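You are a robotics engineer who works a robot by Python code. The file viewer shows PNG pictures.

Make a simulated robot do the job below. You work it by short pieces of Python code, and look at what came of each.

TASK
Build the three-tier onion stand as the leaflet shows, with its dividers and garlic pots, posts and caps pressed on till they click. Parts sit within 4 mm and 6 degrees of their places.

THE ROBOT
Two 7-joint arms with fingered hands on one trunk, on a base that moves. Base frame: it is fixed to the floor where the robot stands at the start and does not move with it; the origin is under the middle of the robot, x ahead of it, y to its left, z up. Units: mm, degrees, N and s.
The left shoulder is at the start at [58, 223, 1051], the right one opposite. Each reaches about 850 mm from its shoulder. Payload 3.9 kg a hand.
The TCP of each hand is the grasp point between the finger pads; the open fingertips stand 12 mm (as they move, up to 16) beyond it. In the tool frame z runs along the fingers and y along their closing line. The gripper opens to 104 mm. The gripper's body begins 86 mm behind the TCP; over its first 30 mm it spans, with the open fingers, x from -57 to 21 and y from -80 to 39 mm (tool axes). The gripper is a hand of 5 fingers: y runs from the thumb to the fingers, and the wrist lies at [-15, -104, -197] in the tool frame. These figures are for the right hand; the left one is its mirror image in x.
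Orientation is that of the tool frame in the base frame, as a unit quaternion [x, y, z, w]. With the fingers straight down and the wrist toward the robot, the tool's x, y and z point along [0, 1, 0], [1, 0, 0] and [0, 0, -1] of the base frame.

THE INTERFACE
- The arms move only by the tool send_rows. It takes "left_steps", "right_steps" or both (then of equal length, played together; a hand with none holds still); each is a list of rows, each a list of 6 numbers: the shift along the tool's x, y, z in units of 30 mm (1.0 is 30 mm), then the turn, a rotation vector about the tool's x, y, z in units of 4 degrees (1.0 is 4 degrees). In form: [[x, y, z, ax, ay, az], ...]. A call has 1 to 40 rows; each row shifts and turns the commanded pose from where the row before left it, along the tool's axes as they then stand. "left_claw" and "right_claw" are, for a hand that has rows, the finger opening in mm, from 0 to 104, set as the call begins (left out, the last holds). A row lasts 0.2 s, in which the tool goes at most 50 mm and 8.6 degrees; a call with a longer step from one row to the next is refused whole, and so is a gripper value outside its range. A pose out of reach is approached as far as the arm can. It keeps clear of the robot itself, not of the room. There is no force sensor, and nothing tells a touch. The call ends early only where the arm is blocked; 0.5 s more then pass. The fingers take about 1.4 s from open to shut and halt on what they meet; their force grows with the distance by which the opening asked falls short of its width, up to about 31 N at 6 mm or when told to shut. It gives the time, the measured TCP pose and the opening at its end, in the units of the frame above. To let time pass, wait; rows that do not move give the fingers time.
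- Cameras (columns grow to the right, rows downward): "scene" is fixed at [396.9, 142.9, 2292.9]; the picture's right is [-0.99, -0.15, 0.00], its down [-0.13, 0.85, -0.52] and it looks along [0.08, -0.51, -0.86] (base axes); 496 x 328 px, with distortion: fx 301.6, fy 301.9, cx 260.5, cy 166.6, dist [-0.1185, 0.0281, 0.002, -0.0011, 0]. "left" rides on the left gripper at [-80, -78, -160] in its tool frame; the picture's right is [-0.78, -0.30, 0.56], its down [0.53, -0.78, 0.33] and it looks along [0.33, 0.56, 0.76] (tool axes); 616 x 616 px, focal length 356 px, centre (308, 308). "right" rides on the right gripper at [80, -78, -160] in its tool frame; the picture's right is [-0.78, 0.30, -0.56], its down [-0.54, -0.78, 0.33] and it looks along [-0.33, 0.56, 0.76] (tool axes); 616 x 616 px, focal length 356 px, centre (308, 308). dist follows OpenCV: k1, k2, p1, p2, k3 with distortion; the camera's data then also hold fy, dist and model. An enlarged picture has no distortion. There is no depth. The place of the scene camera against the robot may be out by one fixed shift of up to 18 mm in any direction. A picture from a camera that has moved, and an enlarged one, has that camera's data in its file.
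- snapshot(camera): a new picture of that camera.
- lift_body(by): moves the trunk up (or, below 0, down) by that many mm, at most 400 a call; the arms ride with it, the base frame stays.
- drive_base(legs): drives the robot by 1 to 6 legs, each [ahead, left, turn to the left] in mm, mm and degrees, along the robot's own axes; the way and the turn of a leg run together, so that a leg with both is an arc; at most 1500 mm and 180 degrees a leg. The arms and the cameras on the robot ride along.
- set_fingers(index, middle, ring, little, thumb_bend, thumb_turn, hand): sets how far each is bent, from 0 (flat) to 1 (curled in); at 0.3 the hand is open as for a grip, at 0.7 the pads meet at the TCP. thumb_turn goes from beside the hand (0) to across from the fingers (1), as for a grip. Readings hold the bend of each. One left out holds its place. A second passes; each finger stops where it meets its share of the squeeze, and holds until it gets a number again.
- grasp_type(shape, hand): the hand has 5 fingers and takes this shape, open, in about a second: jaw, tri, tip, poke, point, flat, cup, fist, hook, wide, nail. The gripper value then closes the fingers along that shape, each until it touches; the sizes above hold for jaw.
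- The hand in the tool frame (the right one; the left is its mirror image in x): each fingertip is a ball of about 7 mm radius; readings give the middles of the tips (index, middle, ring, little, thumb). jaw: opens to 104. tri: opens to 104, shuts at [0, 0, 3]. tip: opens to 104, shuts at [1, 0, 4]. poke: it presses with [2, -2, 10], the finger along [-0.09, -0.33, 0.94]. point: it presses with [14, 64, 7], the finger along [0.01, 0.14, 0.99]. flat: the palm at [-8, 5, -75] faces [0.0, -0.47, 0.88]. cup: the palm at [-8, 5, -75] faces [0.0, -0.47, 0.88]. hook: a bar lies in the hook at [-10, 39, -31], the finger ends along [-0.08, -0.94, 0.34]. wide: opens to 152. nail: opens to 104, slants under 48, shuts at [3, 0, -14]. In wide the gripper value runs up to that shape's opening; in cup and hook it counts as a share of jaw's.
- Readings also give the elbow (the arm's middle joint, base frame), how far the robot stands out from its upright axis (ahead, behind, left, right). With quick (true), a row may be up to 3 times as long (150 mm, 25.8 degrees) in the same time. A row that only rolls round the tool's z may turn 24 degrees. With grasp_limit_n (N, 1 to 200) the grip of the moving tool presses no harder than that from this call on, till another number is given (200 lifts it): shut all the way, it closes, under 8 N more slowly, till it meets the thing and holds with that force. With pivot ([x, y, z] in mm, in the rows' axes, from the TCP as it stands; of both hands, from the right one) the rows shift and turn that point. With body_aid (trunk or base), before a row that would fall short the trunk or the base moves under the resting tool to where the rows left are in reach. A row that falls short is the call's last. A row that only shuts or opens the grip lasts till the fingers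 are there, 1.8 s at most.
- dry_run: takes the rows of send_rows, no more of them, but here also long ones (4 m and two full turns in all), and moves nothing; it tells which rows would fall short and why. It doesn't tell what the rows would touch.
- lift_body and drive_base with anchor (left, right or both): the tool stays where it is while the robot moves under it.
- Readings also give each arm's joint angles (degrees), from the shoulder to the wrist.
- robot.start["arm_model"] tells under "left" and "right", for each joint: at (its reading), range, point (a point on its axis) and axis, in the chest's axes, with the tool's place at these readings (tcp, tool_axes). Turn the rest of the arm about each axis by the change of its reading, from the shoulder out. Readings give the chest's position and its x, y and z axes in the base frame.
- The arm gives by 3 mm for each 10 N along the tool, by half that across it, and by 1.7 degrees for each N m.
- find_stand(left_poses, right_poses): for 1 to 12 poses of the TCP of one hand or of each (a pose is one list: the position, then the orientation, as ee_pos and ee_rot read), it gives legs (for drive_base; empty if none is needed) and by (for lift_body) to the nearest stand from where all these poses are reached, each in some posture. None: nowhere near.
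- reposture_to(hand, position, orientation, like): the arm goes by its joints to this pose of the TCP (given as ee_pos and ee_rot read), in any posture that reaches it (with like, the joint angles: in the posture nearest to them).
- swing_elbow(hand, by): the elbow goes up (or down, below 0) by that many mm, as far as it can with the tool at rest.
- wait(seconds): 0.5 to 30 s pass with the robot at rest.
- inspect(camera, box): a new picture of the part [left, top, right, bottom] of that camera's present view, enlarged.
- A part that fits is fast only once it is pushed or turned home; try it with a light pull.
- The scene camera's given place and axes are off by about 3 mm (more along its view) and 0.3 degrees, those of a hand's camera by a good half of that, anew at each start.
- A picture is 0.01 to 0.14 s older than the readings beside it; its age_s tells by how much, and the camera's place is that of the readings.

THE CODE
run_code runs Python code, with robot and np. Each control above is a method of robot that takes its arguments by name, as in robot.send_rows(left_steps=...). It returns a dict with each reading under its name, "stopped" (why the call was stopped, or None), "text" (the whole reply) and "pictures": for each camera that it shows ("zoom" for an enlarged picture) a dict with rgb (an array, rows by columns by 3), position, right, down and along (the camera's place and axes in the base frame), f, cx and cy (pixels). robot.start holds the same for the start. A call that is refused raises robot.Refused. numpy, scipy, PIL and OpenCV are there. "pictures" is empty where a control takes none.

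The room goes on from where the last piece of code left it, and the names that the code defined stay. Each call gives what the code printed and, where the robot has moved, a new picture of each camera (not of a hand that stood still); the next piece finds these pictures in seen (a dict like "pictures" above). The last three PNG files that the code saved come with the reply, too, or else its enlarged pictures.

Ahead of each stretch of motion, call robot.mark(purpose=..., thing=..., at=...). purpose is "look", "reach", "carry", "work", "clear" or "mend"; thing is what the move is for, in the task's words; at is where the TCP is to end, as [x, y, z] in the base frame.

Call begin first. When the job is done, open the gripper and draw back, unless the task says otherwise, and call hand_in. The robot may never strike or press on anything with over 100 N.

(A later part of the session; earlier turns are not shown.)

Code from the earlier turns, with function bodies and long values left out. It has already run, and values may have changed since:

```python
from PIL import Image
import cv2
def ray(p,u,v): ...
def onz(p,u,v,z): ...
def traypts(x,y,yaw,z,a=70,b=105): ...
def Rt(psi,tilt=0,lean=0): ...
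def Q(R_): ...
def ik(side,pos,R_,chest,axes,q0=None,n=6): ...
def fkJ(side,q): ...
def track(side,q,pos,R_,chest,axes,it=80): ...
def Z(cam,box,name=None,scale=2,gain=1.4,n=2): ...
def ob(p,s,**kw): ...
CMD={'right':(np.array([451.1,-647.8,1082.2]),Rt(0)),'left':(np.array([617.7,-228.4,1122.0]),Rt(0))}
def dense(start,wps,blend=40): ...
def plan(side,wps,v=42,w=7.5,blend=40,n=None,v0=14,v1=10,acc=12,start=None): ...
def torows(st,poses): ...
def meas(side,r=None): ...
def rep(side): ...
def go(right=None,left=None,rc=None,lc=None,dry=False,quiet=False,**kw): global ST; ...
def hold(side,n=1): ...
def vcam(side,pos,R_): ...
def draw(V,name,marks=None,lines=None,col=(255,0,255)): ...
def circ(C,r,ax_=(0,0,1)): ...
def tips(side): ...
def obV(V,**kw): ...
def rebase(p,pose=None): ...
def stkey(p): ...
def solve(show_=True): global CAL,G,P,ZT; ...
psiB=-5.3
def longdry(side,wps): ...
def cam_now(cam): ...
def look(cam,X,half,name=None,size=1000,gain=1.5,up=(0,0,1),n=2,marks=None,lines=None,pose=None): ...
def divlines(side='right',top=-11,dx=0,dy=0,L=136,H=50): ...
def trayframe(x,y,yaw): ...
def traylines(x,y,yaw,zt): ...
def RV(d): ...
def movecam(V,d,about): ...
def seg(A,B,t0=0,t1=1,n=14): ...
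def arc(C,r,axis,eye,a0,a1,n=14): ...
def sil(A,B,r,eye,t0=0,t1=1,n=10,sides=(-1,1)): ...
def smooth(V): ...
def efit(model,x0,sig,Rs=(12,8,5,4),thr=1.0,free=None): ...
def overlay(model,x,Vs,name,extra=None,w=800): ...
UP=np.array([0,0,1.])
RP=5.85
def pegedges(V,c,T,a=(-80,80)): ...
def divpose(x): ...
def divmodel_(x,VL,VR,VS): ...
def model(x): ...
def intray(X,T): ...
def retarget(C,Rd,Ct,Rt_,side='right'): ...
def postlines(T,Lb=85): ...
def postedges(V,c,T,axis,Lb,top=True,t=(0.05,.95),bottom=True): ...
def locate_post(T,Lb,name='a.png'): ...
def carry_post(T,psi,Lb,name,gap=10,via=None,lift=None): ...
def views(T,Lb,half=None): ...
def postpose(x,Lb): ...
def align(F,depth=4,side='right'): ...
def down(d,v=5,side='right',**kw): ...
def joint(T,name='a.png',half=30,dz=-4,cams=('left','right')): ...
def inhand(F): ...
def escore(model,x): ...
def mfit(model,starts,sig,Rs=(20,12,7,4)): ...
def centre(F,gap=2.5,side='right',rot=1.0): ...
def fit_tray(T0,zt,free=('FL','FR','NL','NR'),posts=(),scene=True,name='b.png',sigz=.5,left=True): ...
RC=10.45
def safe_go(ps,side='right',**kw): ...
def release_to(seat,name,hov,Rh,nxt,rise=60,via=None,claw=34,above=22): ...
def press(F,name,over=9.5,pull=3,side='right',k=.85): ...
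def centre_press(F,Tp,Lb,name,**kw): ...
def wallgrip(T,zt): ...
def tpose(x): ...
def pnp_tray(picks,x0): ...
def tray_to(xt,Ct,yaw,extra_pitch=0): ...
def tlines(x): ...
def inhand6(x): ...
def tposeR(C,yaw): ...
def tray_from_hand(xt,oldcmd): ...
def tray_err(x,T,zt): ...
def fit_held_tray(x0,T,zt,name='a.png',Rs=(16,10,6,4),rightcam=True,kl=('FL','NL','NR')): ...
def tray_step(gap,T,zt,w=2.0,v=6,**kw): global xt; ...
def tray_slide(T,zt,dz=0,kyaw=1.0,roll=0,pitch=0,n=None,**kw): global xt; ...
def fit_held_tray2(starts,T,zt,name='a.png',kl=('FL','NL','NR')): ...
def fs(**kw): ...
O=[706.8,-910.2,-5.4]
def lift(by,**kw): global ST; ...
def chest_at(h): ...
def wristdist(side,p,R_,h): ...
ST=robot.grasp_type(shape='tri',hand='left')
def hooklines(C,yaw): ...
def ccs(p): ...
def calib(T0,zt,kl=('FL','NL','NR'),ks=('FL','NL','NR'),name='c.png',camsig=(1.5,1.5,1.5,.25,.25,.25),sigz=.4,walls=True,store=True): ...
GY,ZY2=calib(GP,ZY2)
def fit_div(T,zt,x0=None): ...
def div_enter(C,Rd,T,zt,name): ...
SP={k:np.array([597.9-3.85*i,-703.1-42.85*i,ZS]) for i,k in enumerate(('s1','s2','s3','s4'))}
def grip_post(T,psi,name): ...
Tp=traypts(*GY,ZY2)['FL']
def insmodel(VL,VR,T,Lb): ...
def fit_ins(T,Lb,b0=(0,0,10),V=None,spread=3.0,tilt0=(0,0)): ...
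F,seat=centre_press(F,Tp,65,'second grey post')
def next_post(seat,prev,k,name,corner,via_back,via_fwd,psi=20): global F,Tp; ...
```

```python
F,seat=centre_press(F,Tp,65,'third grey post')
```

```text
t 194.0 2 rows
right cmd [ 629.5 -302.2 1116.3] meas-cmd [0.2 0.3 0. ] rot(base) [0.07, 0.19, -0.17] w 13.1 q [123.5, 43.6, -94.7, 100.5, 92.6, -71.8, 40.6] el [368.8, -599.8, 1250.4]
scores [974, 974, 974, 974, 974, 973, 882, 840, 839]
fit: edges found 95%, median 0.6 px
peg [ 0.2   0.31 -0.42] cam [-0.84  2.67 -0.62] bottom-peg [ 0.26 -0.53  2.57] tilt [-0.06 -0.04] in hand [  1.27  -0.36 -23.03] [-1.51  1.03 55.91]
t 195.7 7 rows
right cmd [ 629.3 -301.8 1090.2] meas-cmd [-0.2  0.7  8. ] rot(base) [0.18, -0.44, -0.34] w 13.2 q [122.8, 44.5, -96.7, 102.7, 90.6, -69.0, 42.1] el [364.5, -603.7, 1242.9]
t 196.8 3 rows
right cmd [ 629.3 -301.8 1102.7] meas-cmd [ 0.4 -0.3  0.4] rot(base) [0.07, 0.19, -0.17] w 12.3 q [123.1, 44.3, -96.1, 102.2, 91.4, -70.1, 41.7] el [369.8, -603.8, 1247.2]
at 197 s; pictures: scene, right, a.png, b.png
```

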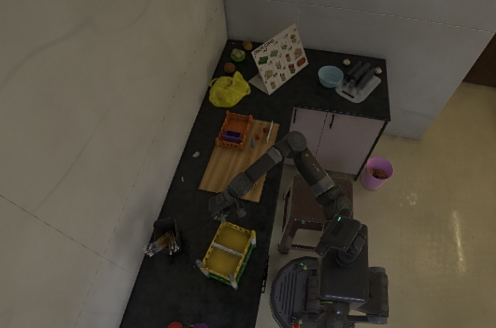

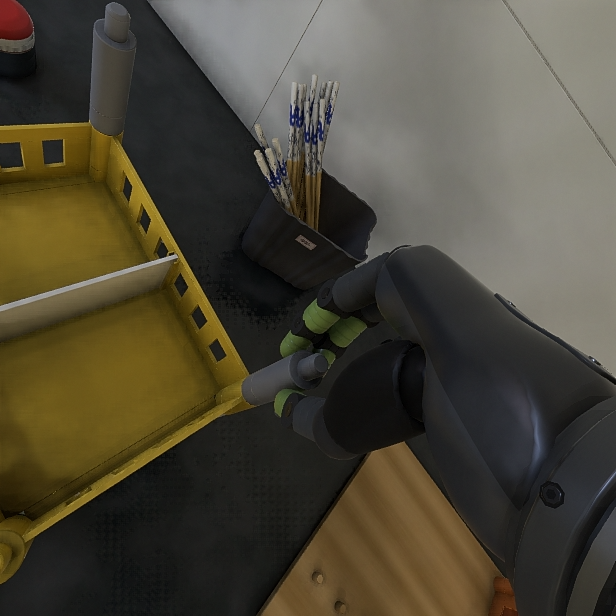

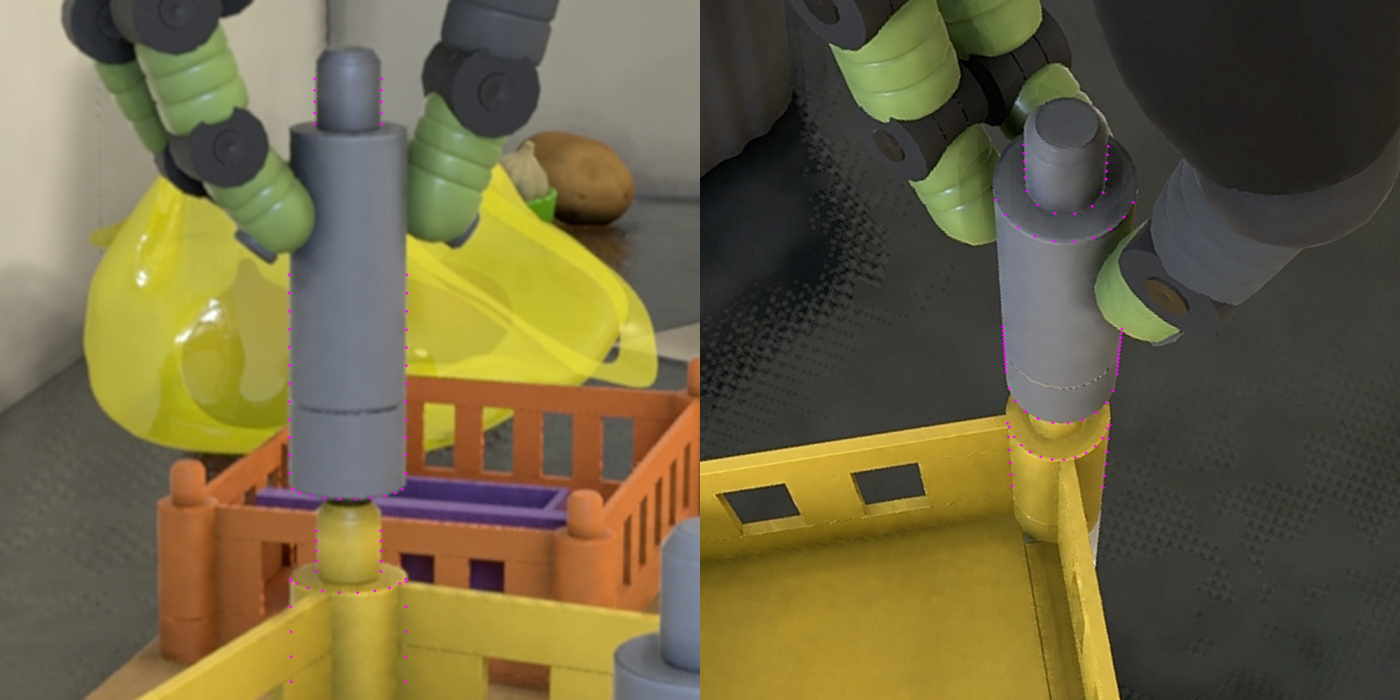

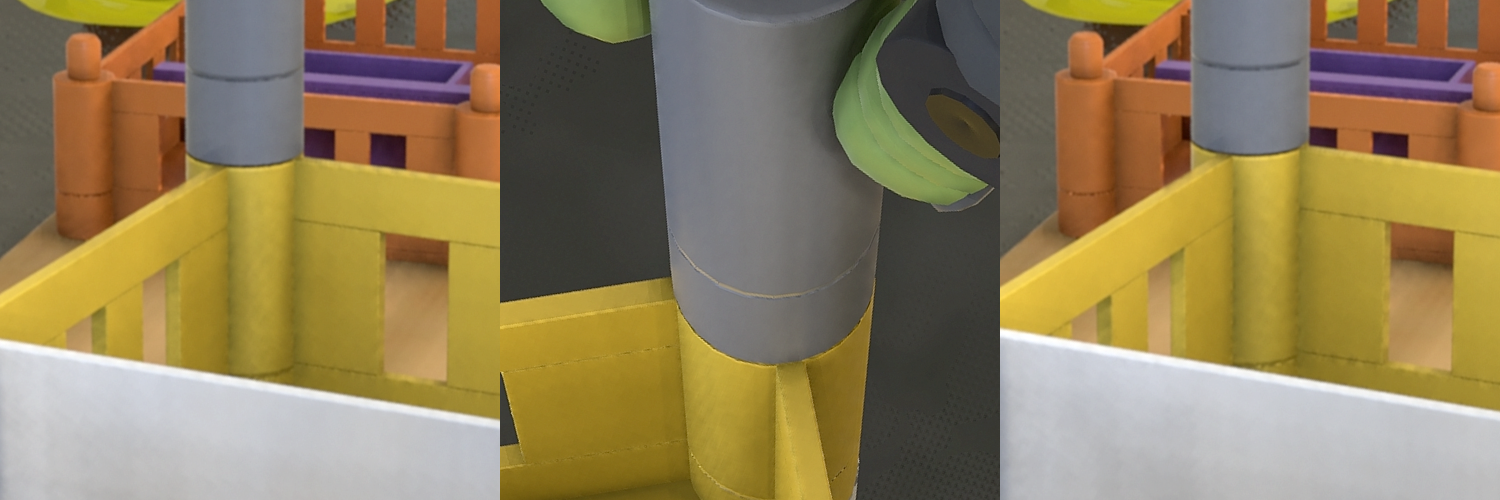

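```python
def next_post(seat,prev,k,name,corner,via_back,via_fwd,psi=20):
    global F,Tp
    release_to(seat,prev,SP[k]+[0,0,22],Rt(psiB),name,rise=45,via=via_back,above=40)
    T=locate_post(SP[k],65,'c.png')
    if np.linalg.norm(T-SP[k])>3.5:print('check');return
    grip_post(T,psiB,name)
    Tp=traypts(*GY,ZY2)[corner]
    p,R0_=CMD['right'];R_=Rt(psi,1);h=Tp+[0,-1.5,5]-R_@np.array([-0.8,-.8,56.2])
    robot.mark(purpose='carry',thing=name,at=h.round(1).tolist())
    safe_go(plan('right',[(p+[0,0,110],R0_)]+via_fwd+[(h+[0,0,24],R_),(h,R_)],blend=[55]+[70]*len(via_fwd)+[24],v0=8))
    F=fit_ins(Tp,65,b0=(0,0,5));print(ST['right_fingertips'])
next_post(seat,'third grey post','s4','fourth grey post','NR',[((620,-420,1135),Rt(12))],[((515,-430,1140),Rt(12))])
```

```text
t 204.4 18 rows
right cmd [ 586.4 -831.7  958.5] meas-cmd [-0.1  0.8 -0.3] rot(base) [0.09, 0.24, -0.13] w 33.7 q [104.2, 83.5, -96.4, 63.2, 99.9, -58.3, -17.8] el [203.1, -710.7, 1140.4]
fit: edges found 100%, median 0.5 px
post offset [1.1 0.6 1.3]
13.4 [[9.3, 13.3, 3.5], [-8.1, 13.6, 4.2], [-24.8, -6.4, -60.8], [-35.9, -8.3, -64.9], [-0.5, -15.1, 2.9]]
t 212.1 20 rows
right cmd [ 491.8 -266.1 1118.7] meas-cmd [ 1.2  0.5 -0.5] rot(base) [0.19, 0.29, -0.21] w 14.6 q [124.7, 46.6, -82.7, 127.5, 90.8, -82.8, 64.8] el [353.7, -611.8, 1253.2]
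scores [977, 977, 977, 976, 856, 838, 820, 806, 789]
fit: edges found 96%, median 0.5 px
peg [-0.08 -0.7  -0.49] cam [ 0.24  2.68 -0.57] bottom-peg [ 2.32 -0.31  4.28] tilt [0.43 0.89] in hand [ -2.59   2.68 -22.1 ] [-3.54  0.32 56.85]
[[9.0, 12.1, 4.2], [-9.1, 12.3, 3.0], [-24.8, -4.1, -66.1], [-36.6, -5.1, -69.5], [-0.5, -15.1, 2.9]]
at 212 s; pictures: scene, right, c.png, a.png
```

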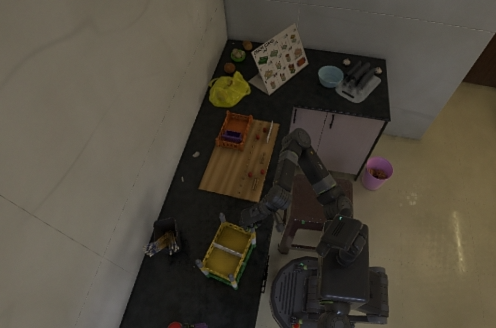

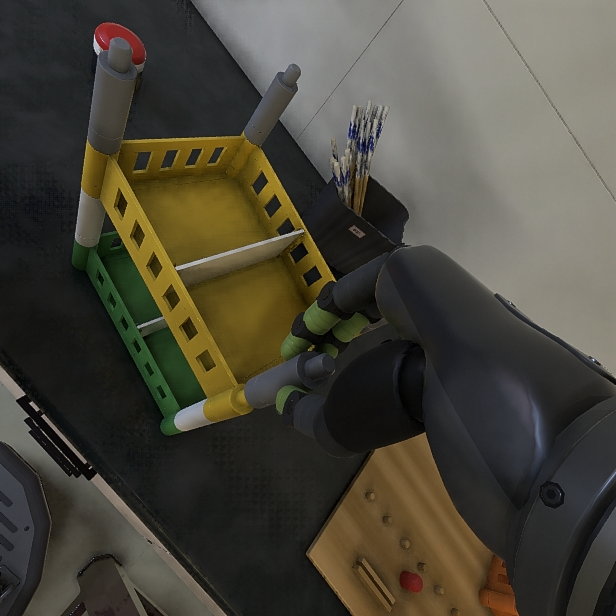

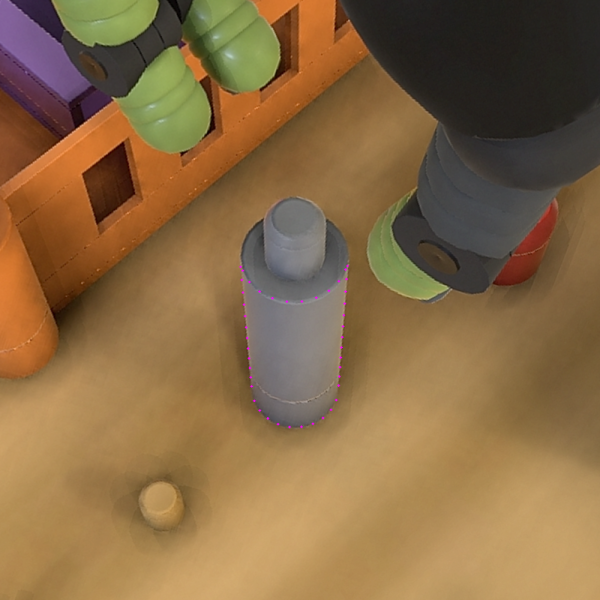

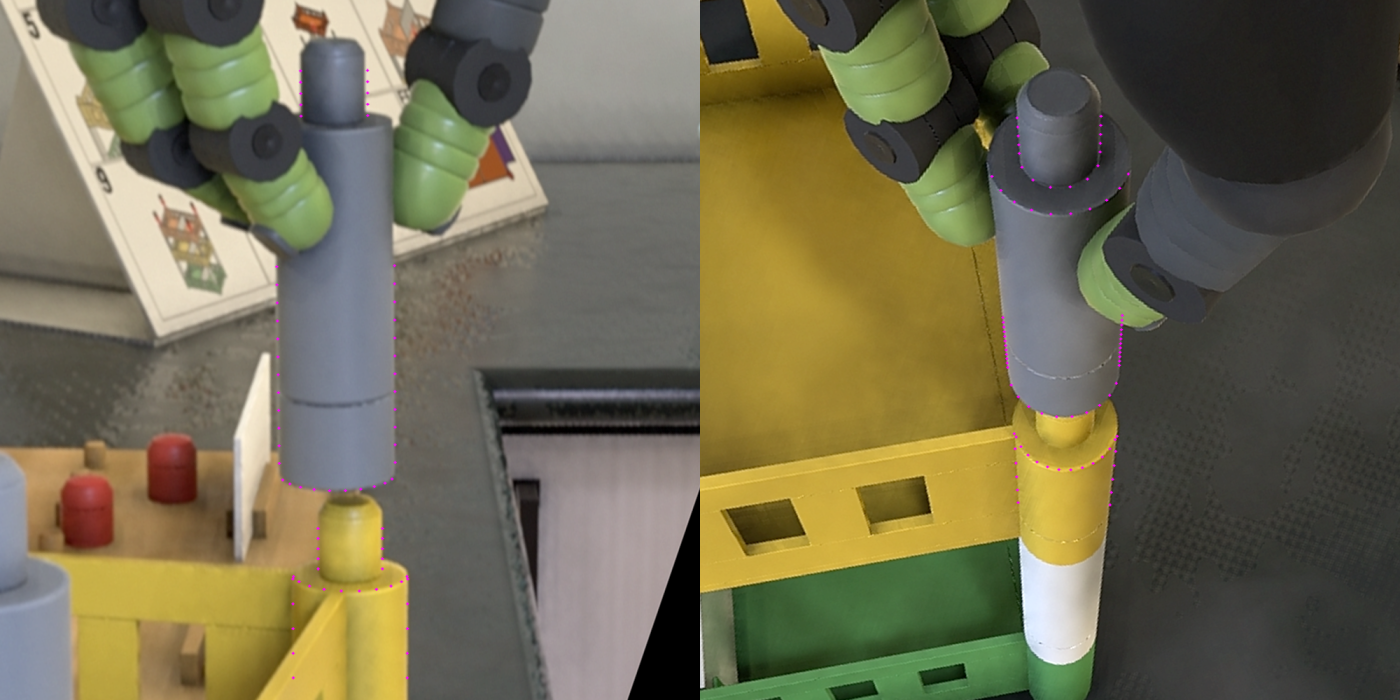

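```python
F,seat=centre_press(F,Tp,65,'fourth grey post')
```

```text
t 212.7 1 rows
right cmd [ 489.  -266.7 1116.9] meas-cmd [ 0.3  0.4 -0.2] rot(base) [-0.15, 0.33, -0.11] w 14.6 q [124.6, 47.2, -82.5, 128.5, 90.5, -82.4, 65.4] el [353.3, -616.0, 1254.9]
scores [983, 983, 983, 982, 982, 981, 868, 836, 826]
fit: edges found 96%, median 0.5 px
peg [-0.09 -1.   -0.58] cam [ 0.59  1.61 -0.34] bottom-peg [ 0.17 -0.72  3.03] tilt [ 0.03 -0.  ] in hand [ -2.48   2.57 -22.36] [-3.42  0.18 56.6 ]
t 214.3 7 rows
right cmd [ 488.9 -266.1 1090.4] meas-cmd [0.7 1.  7.5] rot(base) [0.16, -0.44, -0.37] w 16.0 q [122.3, 47.9, -83.5, 131.3, 86.5, -80.9, 67.6] el [355.4, -618.2, 1243.1]
t 215.3 3 rows
right cmd [ 488.9 -266.1 1102.9] meas-cmd [-0.1  0.6 -0.3] rot(base) [-0.12, 0.17, -0.2] w 15.3 q [122.8, 47.7, -83.0, 130.6, 88.0, -81.6, 67.0] el [358.3, -617.1, 1246.0]
at 215 s; pictures: scene, right, a.png, b.png
```

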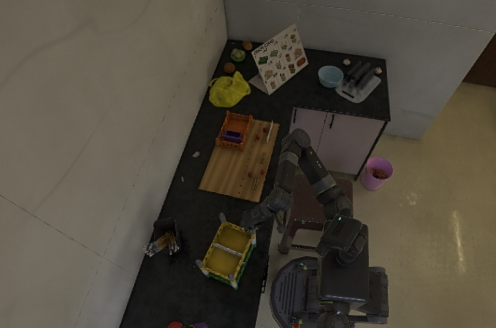

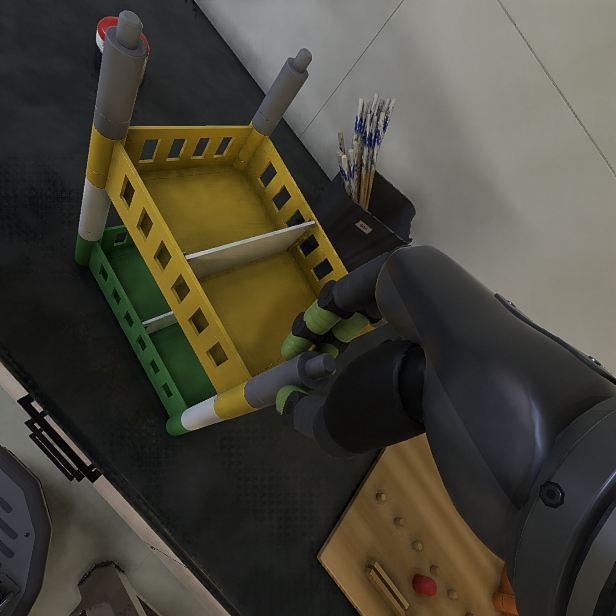

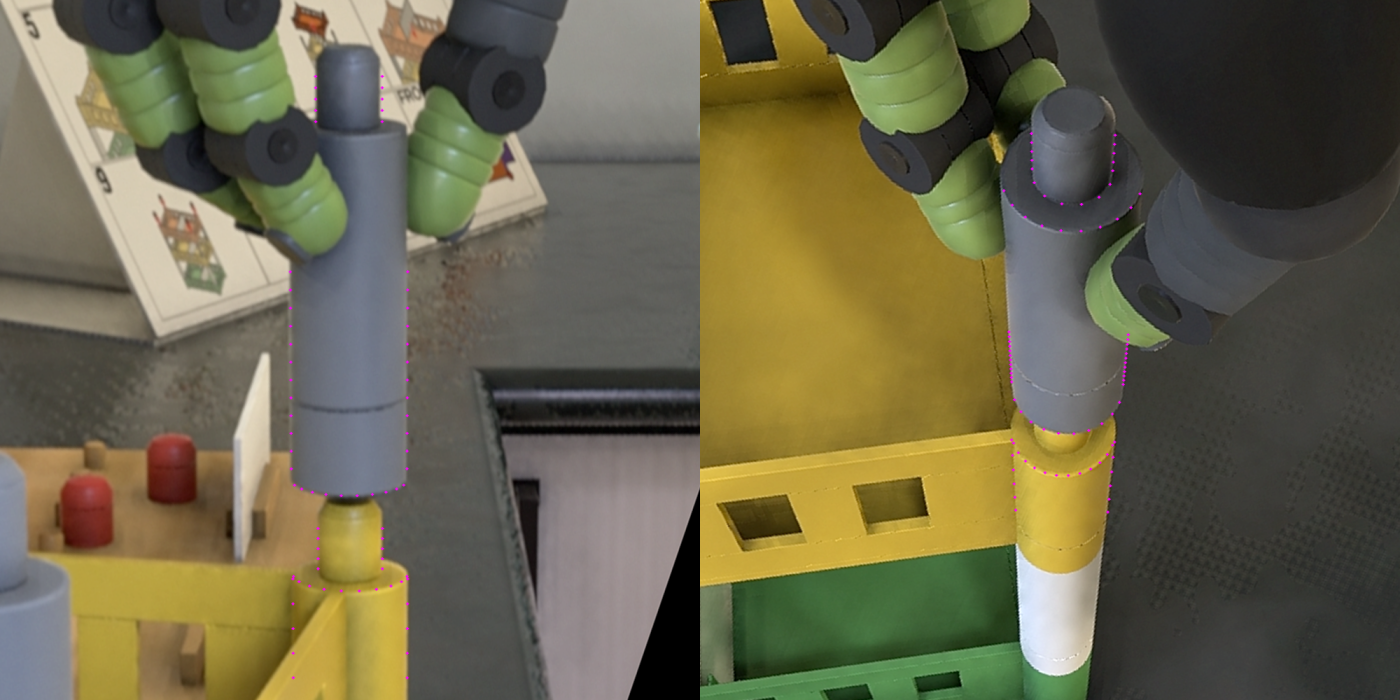

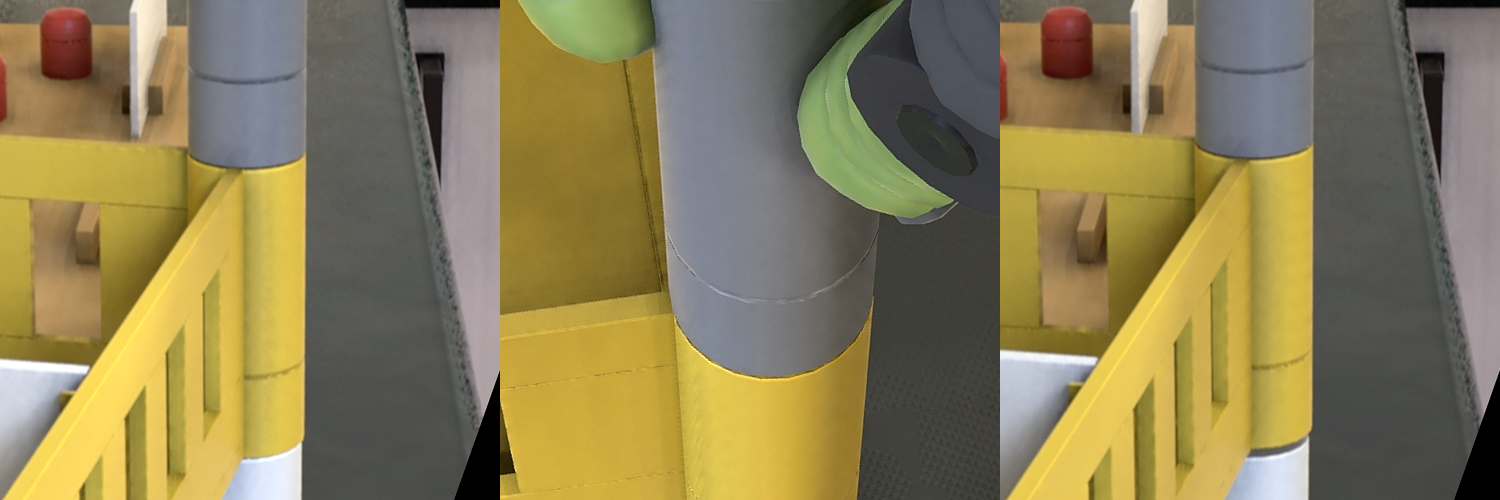

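```python
ZO=926.1
Vs=look('scene',[O[0],O[1],915],150,'b.png',size=800,up=(1,0,0),n=4,lines=traylines(*O,ZO))
def bandgrip(T,zt,y=27):return trayframe(*T)(-70-1.3,y+.5,zt-14-8),Rt(T[2],28)
gp,gR=bandgrip(O,ZO);ZG=ZY2+65
pp,pR=bandgrip(GY,ZG+54)
longdry('right',[(CMD['right'][0]+[0,0,60],Rt(20)),((530,-500,1130),Rt(5,10)),(gp+[0,0,60],gR),(gp,gR),(gp+[0,0,150],gR),((590,-520,1215),Rt(-9,28)),(pp+[0,0,50],pR),(pp,pR)])
release_to(seat,'fourth grey post',gp+[0,0,36],gR,'orange tray',rise=45,via=[((515,-400,1135),Rt(12,5))],claw=30,above=40)
V1=look('right',trayframe(*O)(-62,40,895),55,'a.png',size=900,lines=traylines(*O,ZO),marks=tips('right'))
```

```text
every row is in reach
right fingertips at the last pose, as now bent (base frame): [[536.0, -131.0, 1158.0], [533.0, -147.0, 1158.0], [483.0, -152.0, 1211.0], [478.0, -163.0, 1214.0], [511.0, -133.0, 1146.0]]
t 222.7 21 rows
right cmd [ 638.4 -876.1  940.1] meas-cmd [0.8 0.1 0.8] rot(base) [-0.03, 0.24, -0.12] w 31.5 q [90.4, 83.7, -100.1, 55.6, 152.8, -25.9, -62.8] el [202.3, -711.4, 1125.1]
at 223 s; pictures: scene, right, b.png, a.png
```

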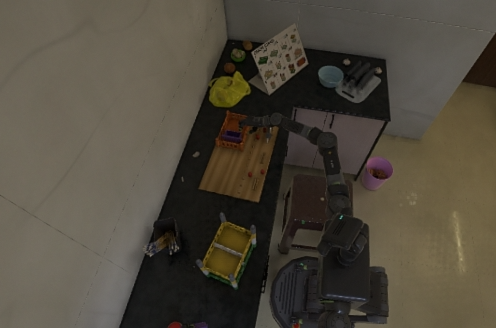

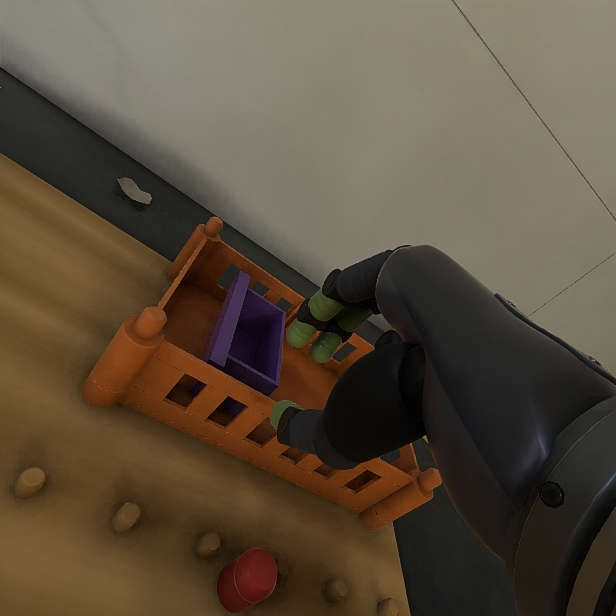

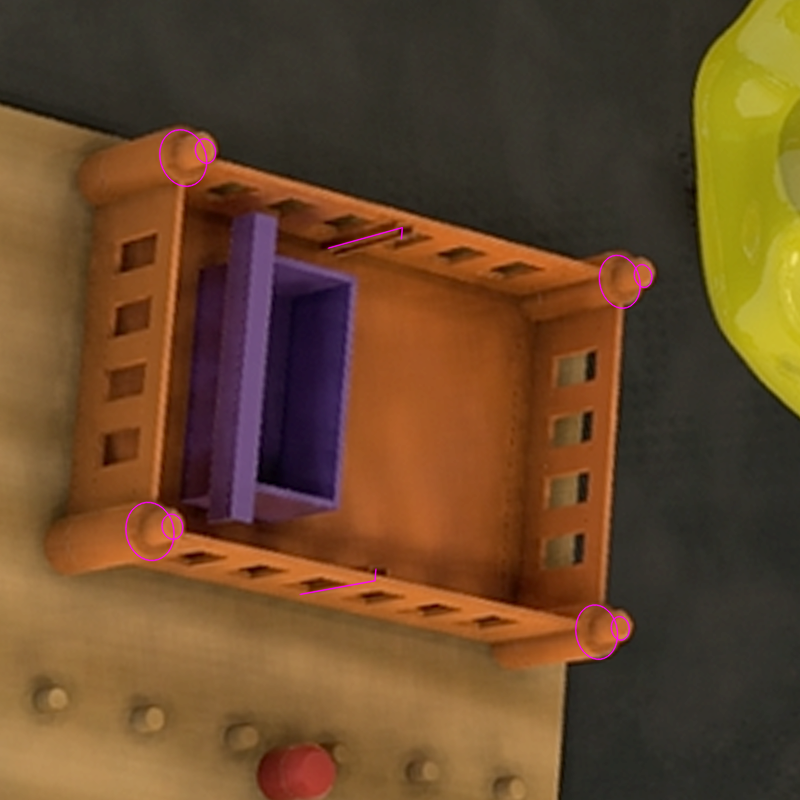

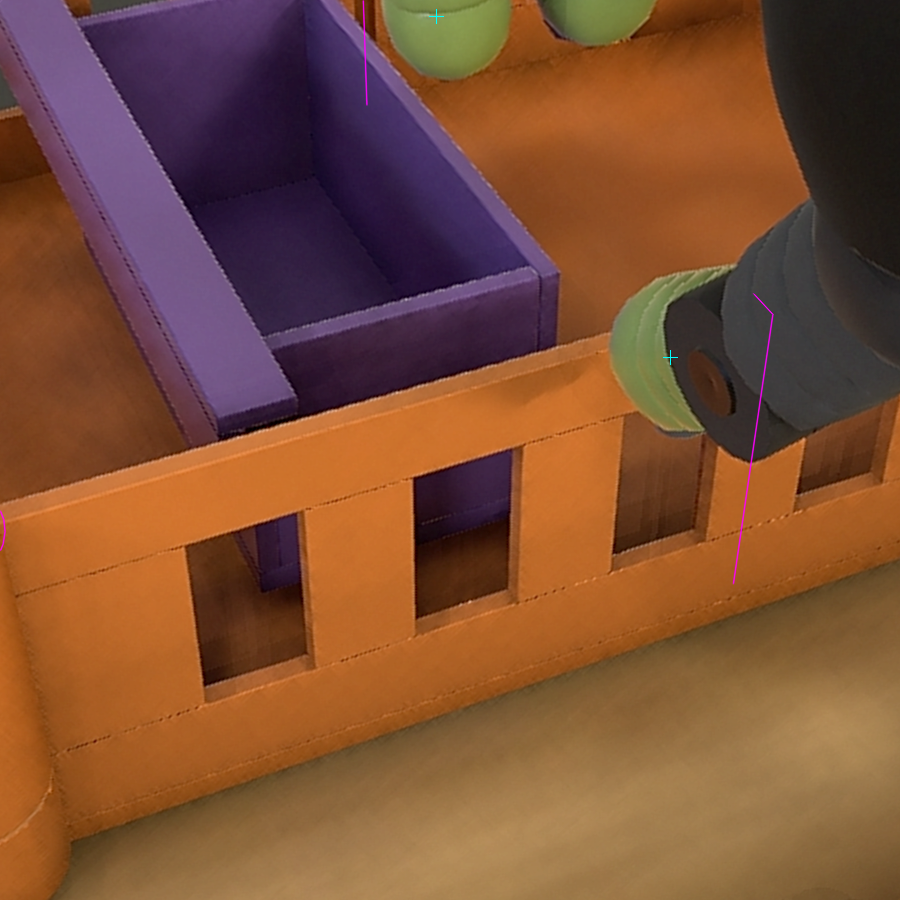

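```python
pts=traypts(*O,ZO)
Vp={k:look('right',pts[k]-[0,0,25],40,size=500) for k in('NL','FL','NR')}
def m(x):
    T_=[O[0]+x[0],O[1]+x[1],O[2]+x[2]];zt=ZO+x[3];pp_=traypts(*T_,zt);f=trayframe(*T_);E=[]
    for k,V in Vp.items():
        e=V['position'];T=pp_[k];L=sil(T-13*UP,T-5*UP,RP,e,n=5)+sil(T-60*UP,T-17*UP,RC,e,n=8,sides=(1,) if k=='NR' else(-1,))
        if k=='NL':L+=[arc(T-14*UP,RC,UP,e,-80,40,8),arc(T-67.6*UP,RC,UP,e,-70,50,8)]
        E+=[(V,V,l) for l in L]
    E+=[(V1,V1,seg(f(-68.5,85,zt-14),f(-68.5,25,zt-14))),(V1,V1,seg(f(-71.5,85,zt-14),f(-71.5,25,zt-14)))]
    return E
x,cv_=mfit(m,[np.r_[d,0,0] for d in((0,0),(1.5,0),(-1.5,0),(0,1.5),(0,-1.5))],[3,3,1,1.5],Rs=(16,10,6,4));print(x,cv_)
overlay(m,x,list(Vp.values())+[V1],'a.png',w=420)
Oc=[O[0]+x[0],O[1]+x[1],O[2]+x[2]];ZOc=ZO+x[3]
def onplane(V,u,v,P0,n):
    d=ray(V,u,v);return V['position']+d*((P0-V['position'])@n)/(d@n)
fo=trayframe(*Oc);n_=fo(1,0,0)-fo(0,0,0)
print([ (intray(onplane(V1,*uv,fo(-71.5,0,0),n_),np.array(Oc))-[0,0,ZOc-14]).round(1).tolist() for uv in((523,444),(622,415),(519,601),(612,572),(414,478),(304,511))])
print('pot corner',intray(onz(V1,559,273,ZOc-68+46.2),np.array(Oc)),intray(onz(V1,297,403,ZOc-68+49.2),np.array(Oc)))
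```

```text
scores [636, 636, 636, 636, 636]
fit: edges found 100%, median 0.5 px
[0.3 0.9 0.3 0.2] [0.1 0.  0.  0.1]
[[-71.5, 34.3, -10.5], [-71.5, 21.2, -10.6], [-71.5, 34.0, -37.3], [-71.5, 20.7, -37.5], [-71.5, 48.1, -10.8], [-71.5, 61.6, -10.8]]
pot corner [-46.4  17.2 904.5] [-60.3  57.9 907.5]
at 223 s; pictures: a.png
```

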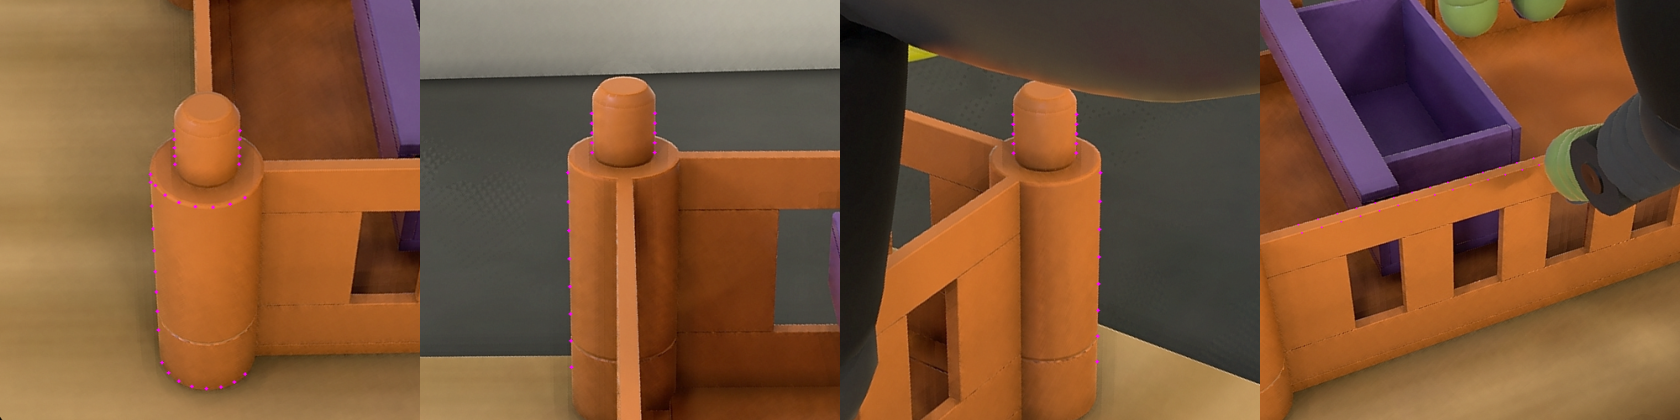

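```python
gp,gR=fo(-71.3,27.5,ZOc-14-7),Rt(Oc[2],28)
robot.mark(purpose='reach',thing='orange tray',at=gp.round(1).tolist())
go(right=plan('right',[(gp+[0,0,22],gR),(gp,gR)],v=12,v0=6,v1=5,blend=3),rc=17,quiet=True)
r=go(right=hold('right',2),rc=0,grasp_limit_n=20);print(r['right_fingertips'])
xo=np.r_[Oc[0],Oc[1],ZOc,Oc[2],0,0]
V0=look('right',CMD['right'][0],35,size=600,marks=tips('right'))
Image.fromarray(draw(V0,None,marks=tips('right'))).save('a.png')
```

```text
t 225.7 2 rows
right cmd [ 638.6 -875.6  905.3] meas-cmd [-2.1 -1.  -0.9] rot(base) [0.13, 0.39, -0.37] w 0.1 q [78.8, 82.3, -93.8, 53.7, 164.7, -24.4, -73.7] el [208.1, -707.9, 1115.8]
[[9.6, 5.9, 4.4], [-7.3, 6.9, 2.5], [-25.6, -7.3, -62.1], [-36.1, -7.0, -68.1], [-0.1, -6.0, 2.2]]
at 226 s; pictures: scene, right, a.png
```

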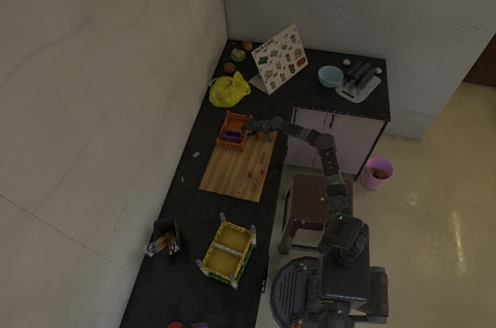

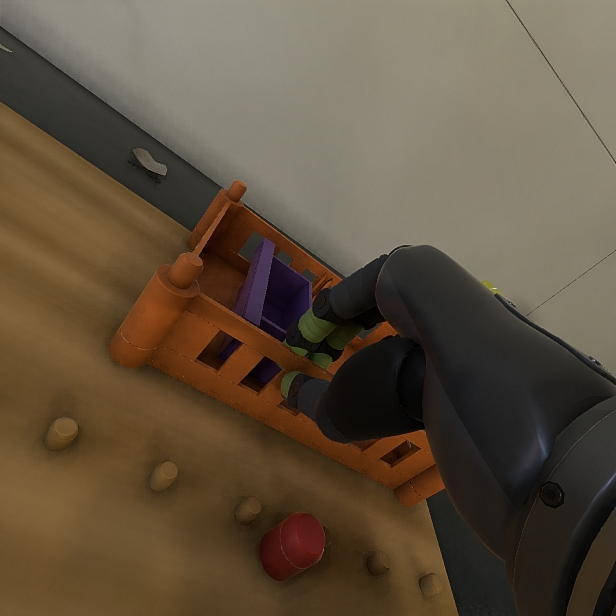

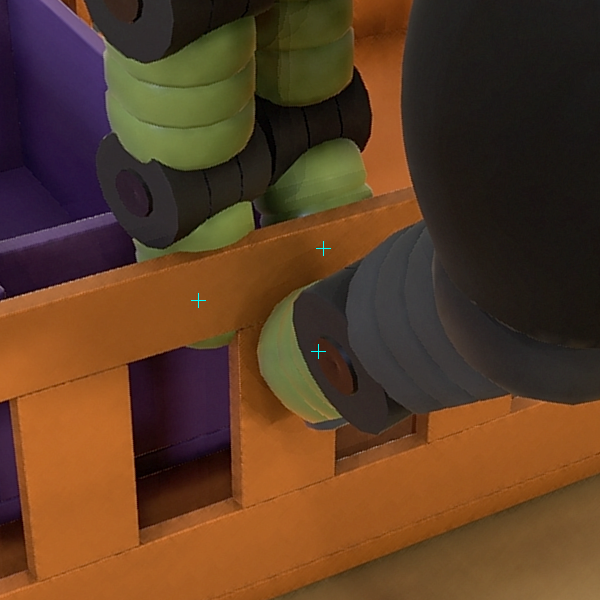

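```python
old=CMD['right']
robot.mark(purpose='carry',thing='orange tray',at=(gp+[0,0,30]).round(1).tolist())
safe_go(plan('right',[(gp+[0,0,30],gR)],v=9,v0=4,v1=4,acc=3));print(ST['right_fingertips'])
xe=tray_from_hand(xo,old)
V1=look('right',tpose(xe)[0]+tpose(xe)[1]@[-30,85,-20],75,'a.png',size=800,lines=tlines(xe))
V3=look('scene',xe[:3]-[0,0,10],150,'c.png',size=800,lines=tlines(xe),up=(1,0,0))
V2=look('left',xe[:3]-[0,0,20],130,'b.png',size=700,lines=tlines(xe))
```

```text
t 227.0 5 rows
right cmd [ 638.6 -875.6  935.3] meas-cmd [-1.3  0.7 -0.7] rot(base) [0.24, 0.64, -0.43] w 1.4 q [79.2, 83.9, -87.5, 55.8, 149.3, -26.3, -61.0] el [202.1, -711.4, 1119.3]
[[10.3, 6.5, 4.5], [-13.8, 6.5, 4.0], [-25.2, -3.7, -66.1], [-36.7, -6.7, -69.5], [-1.3, -6.4, 2.4]]
at 227 s; pictures: scene, right, a.png, c.png, b.png
```

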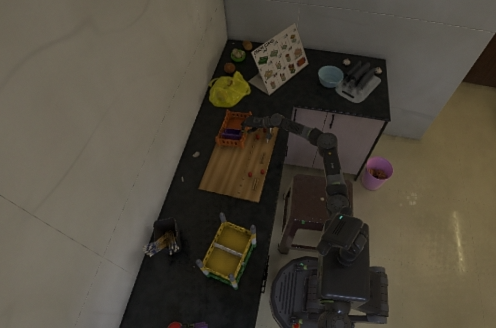

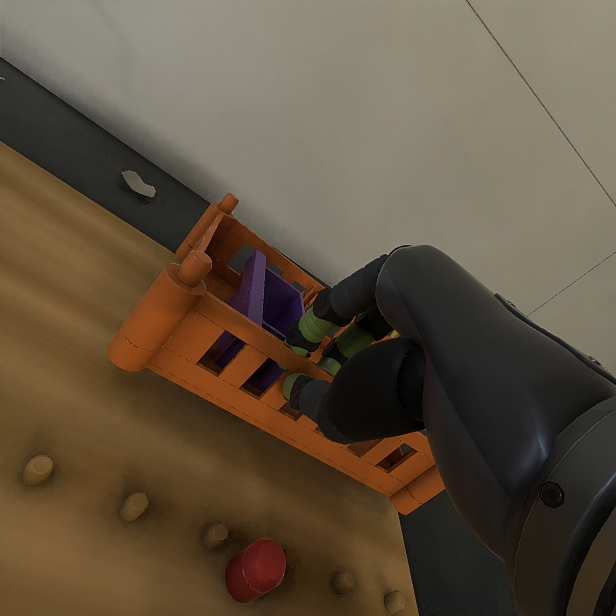

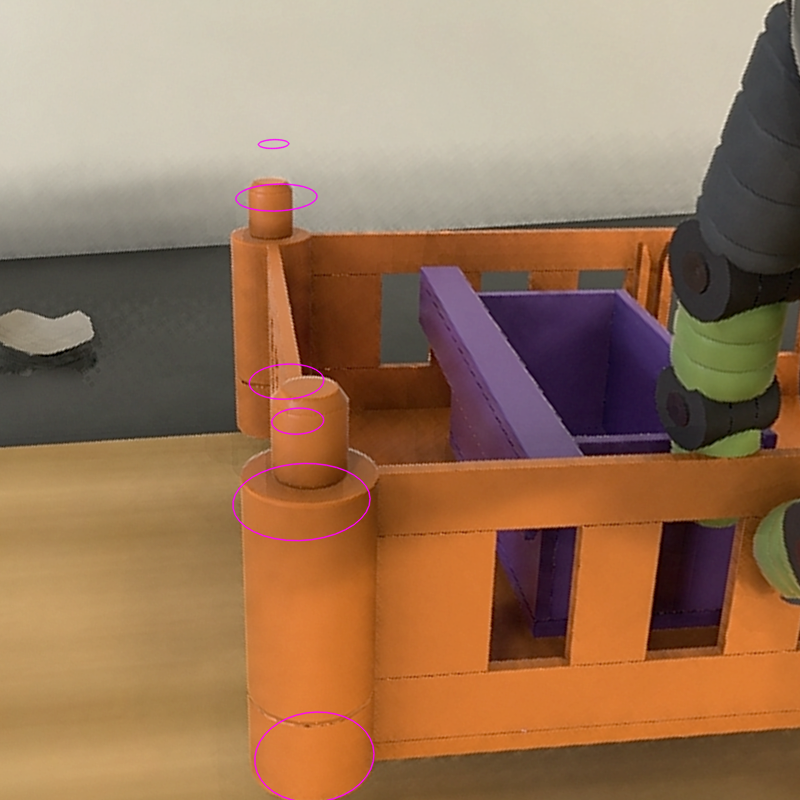

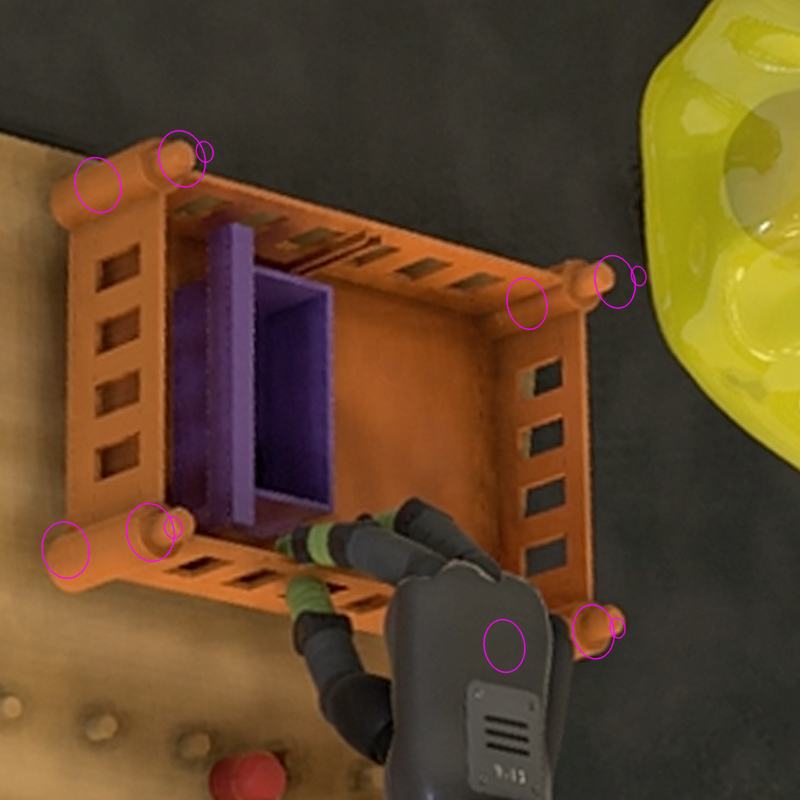

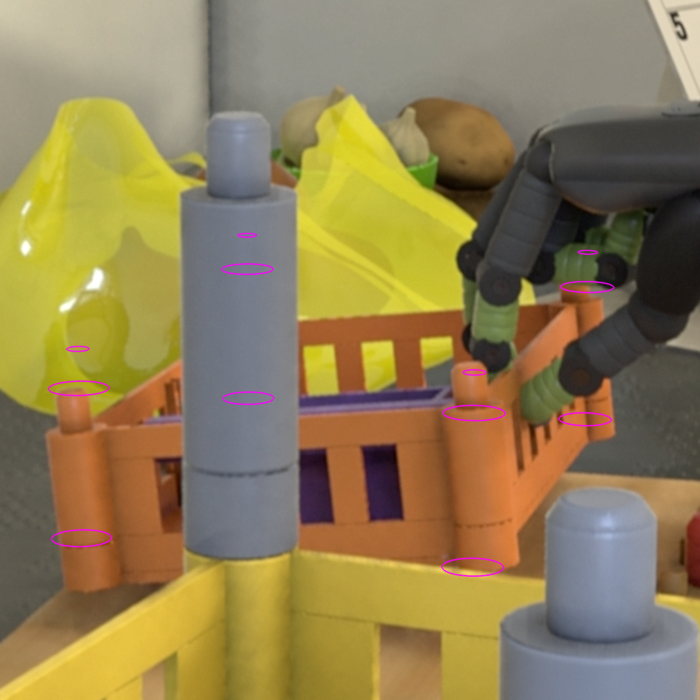

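```python
import inspect as _i
xt=pnp_tray([(V1,{'FL':(271,181),'NL':(309,387)}),(V3,{'FL':(189,154),'FR':(607,276),'NL':(186,524),'NR':(618,618)}),(V2,{'FL':(73,391),'NL':(470,364)})],xe)
L=tlines(xt)
Image.fromarray(np.concatenate([cv2.resize(draw(V,None,lines=L),(640,640),interpolation=cv2.INTER_AREA) for V in (V1,V3,V2)],1)).save('a.png')
inhand6(xt);print(ST['right_fingertips'],ST['right_grip_width'],ST['right_joints'] if 'right_joints' in ST else ST.keys())
```

```text
pose [ 710.1 -910.2  949.1   -4.3    1.9    6.4] res 9.4
{'FL': array([ 787.5, -810.7,  944.7]), 'FR': array([  771.4, -1019.9,   937.9]), 'NL': array([ 648.8, -800.5,  960.4]), 'NR': array([  632.7, -1009.8,   953.5])}
TCP in tray frame [-71.9  28.6 -22.9] tips [[-63.8, 38.7, -23.3], [-64.5, 14.7, -22.1], [-75.8, 27.2, -28.5]]
tool axes in tray [[0.02, 1.0, -0.03], [0.82, 0.0, 0.57], [0.57, -0.03, -0.82]]
[[10.3, 6.5, 4.5], [-13.8, 6.5, 4.0], [-25.2, -3.7, -66.1], [-36.7, -6.7, -69.5], [-1.3, -6.4, 2.4]] 1.4 dict_keys(['stopped', 'text', 'time', 'left_ee_pos', 'left_ee_rot', 'left_grip_width', 'left_shape', 'left_bend', 'left_fingertips', 'left_joint angles', 'left_elbow', 'right_ee_pos', 'right_ee_rot', 'right_grip_width', 'right_shape', 'right_bend', 'right_fingertips', 'right_joint angles', 'right_elbow', "right joints allow a turn about the tool's z of", 'trunk travel left (down, up)', 'robot x, y, heading', 'stands out', 'chest position', 'chest axes', 'pictures'])
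at 227 s; pictures: a.png
```

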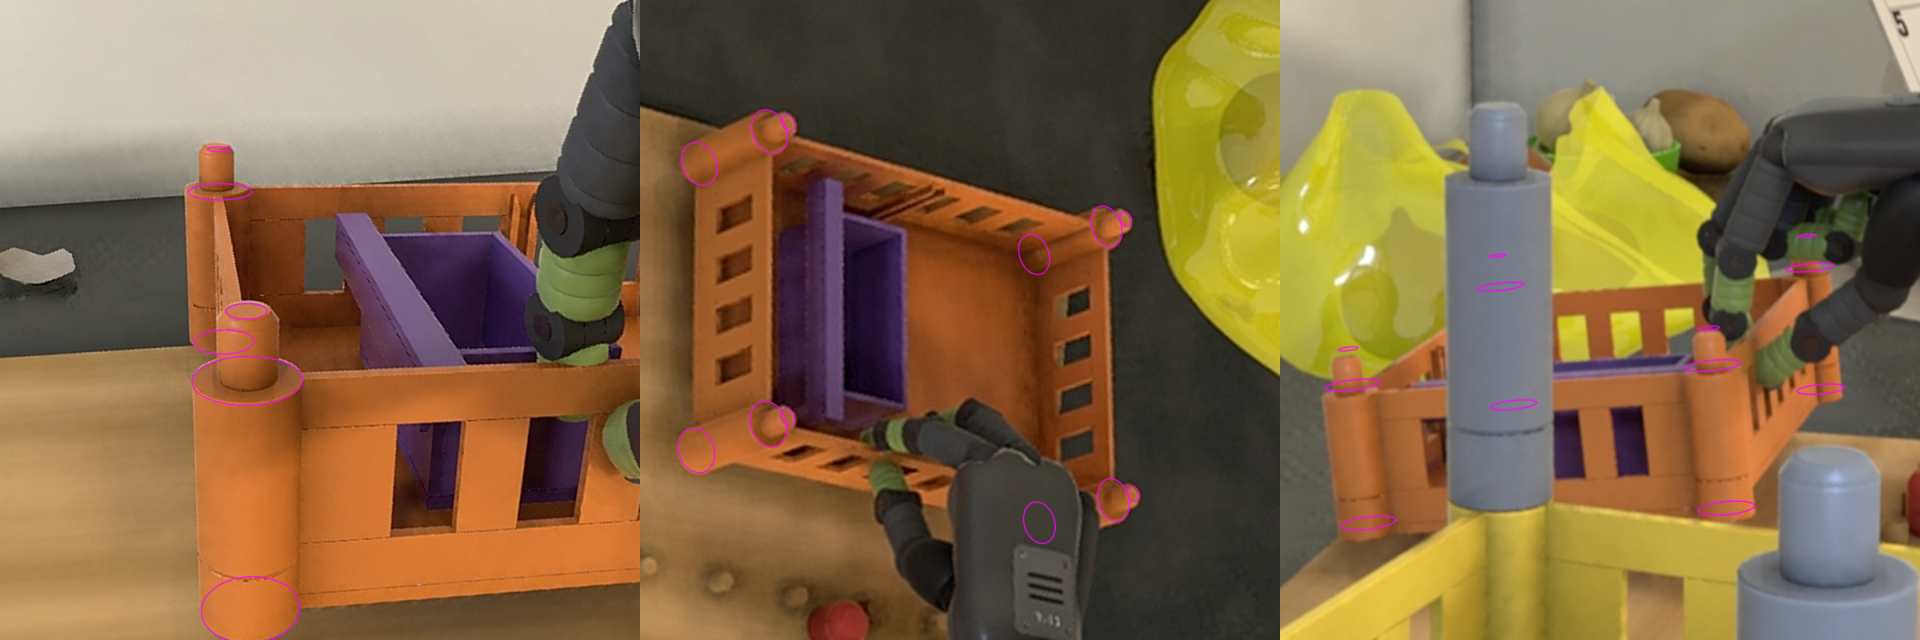

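```python
GG,ZG2=calib(GY,ZG,walls=False,store=False,name='b.png') if 'store' in _i.signature(calib).parameters else calib(GY,ZG,walls=False)
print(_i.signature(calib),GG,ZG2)
print(ST['right_joint angles'],ST['right_elbow'])
```

```text
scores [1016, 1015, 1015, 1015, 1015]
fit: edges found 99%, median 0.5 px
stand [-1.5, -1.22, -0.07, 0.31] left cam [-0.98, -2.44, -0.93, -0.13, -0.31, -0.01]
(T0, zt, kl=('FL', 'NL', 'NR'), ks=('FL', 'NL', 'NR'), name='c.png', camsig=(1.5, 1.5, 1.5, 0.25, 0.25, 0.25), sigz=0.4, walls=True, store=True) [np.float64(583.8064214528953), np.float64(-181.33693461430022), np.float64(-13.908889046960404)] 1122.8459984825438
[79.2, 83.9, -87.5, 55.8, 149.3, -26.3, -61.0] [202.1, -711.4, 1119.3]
at 227 s; pictures: b.png
```

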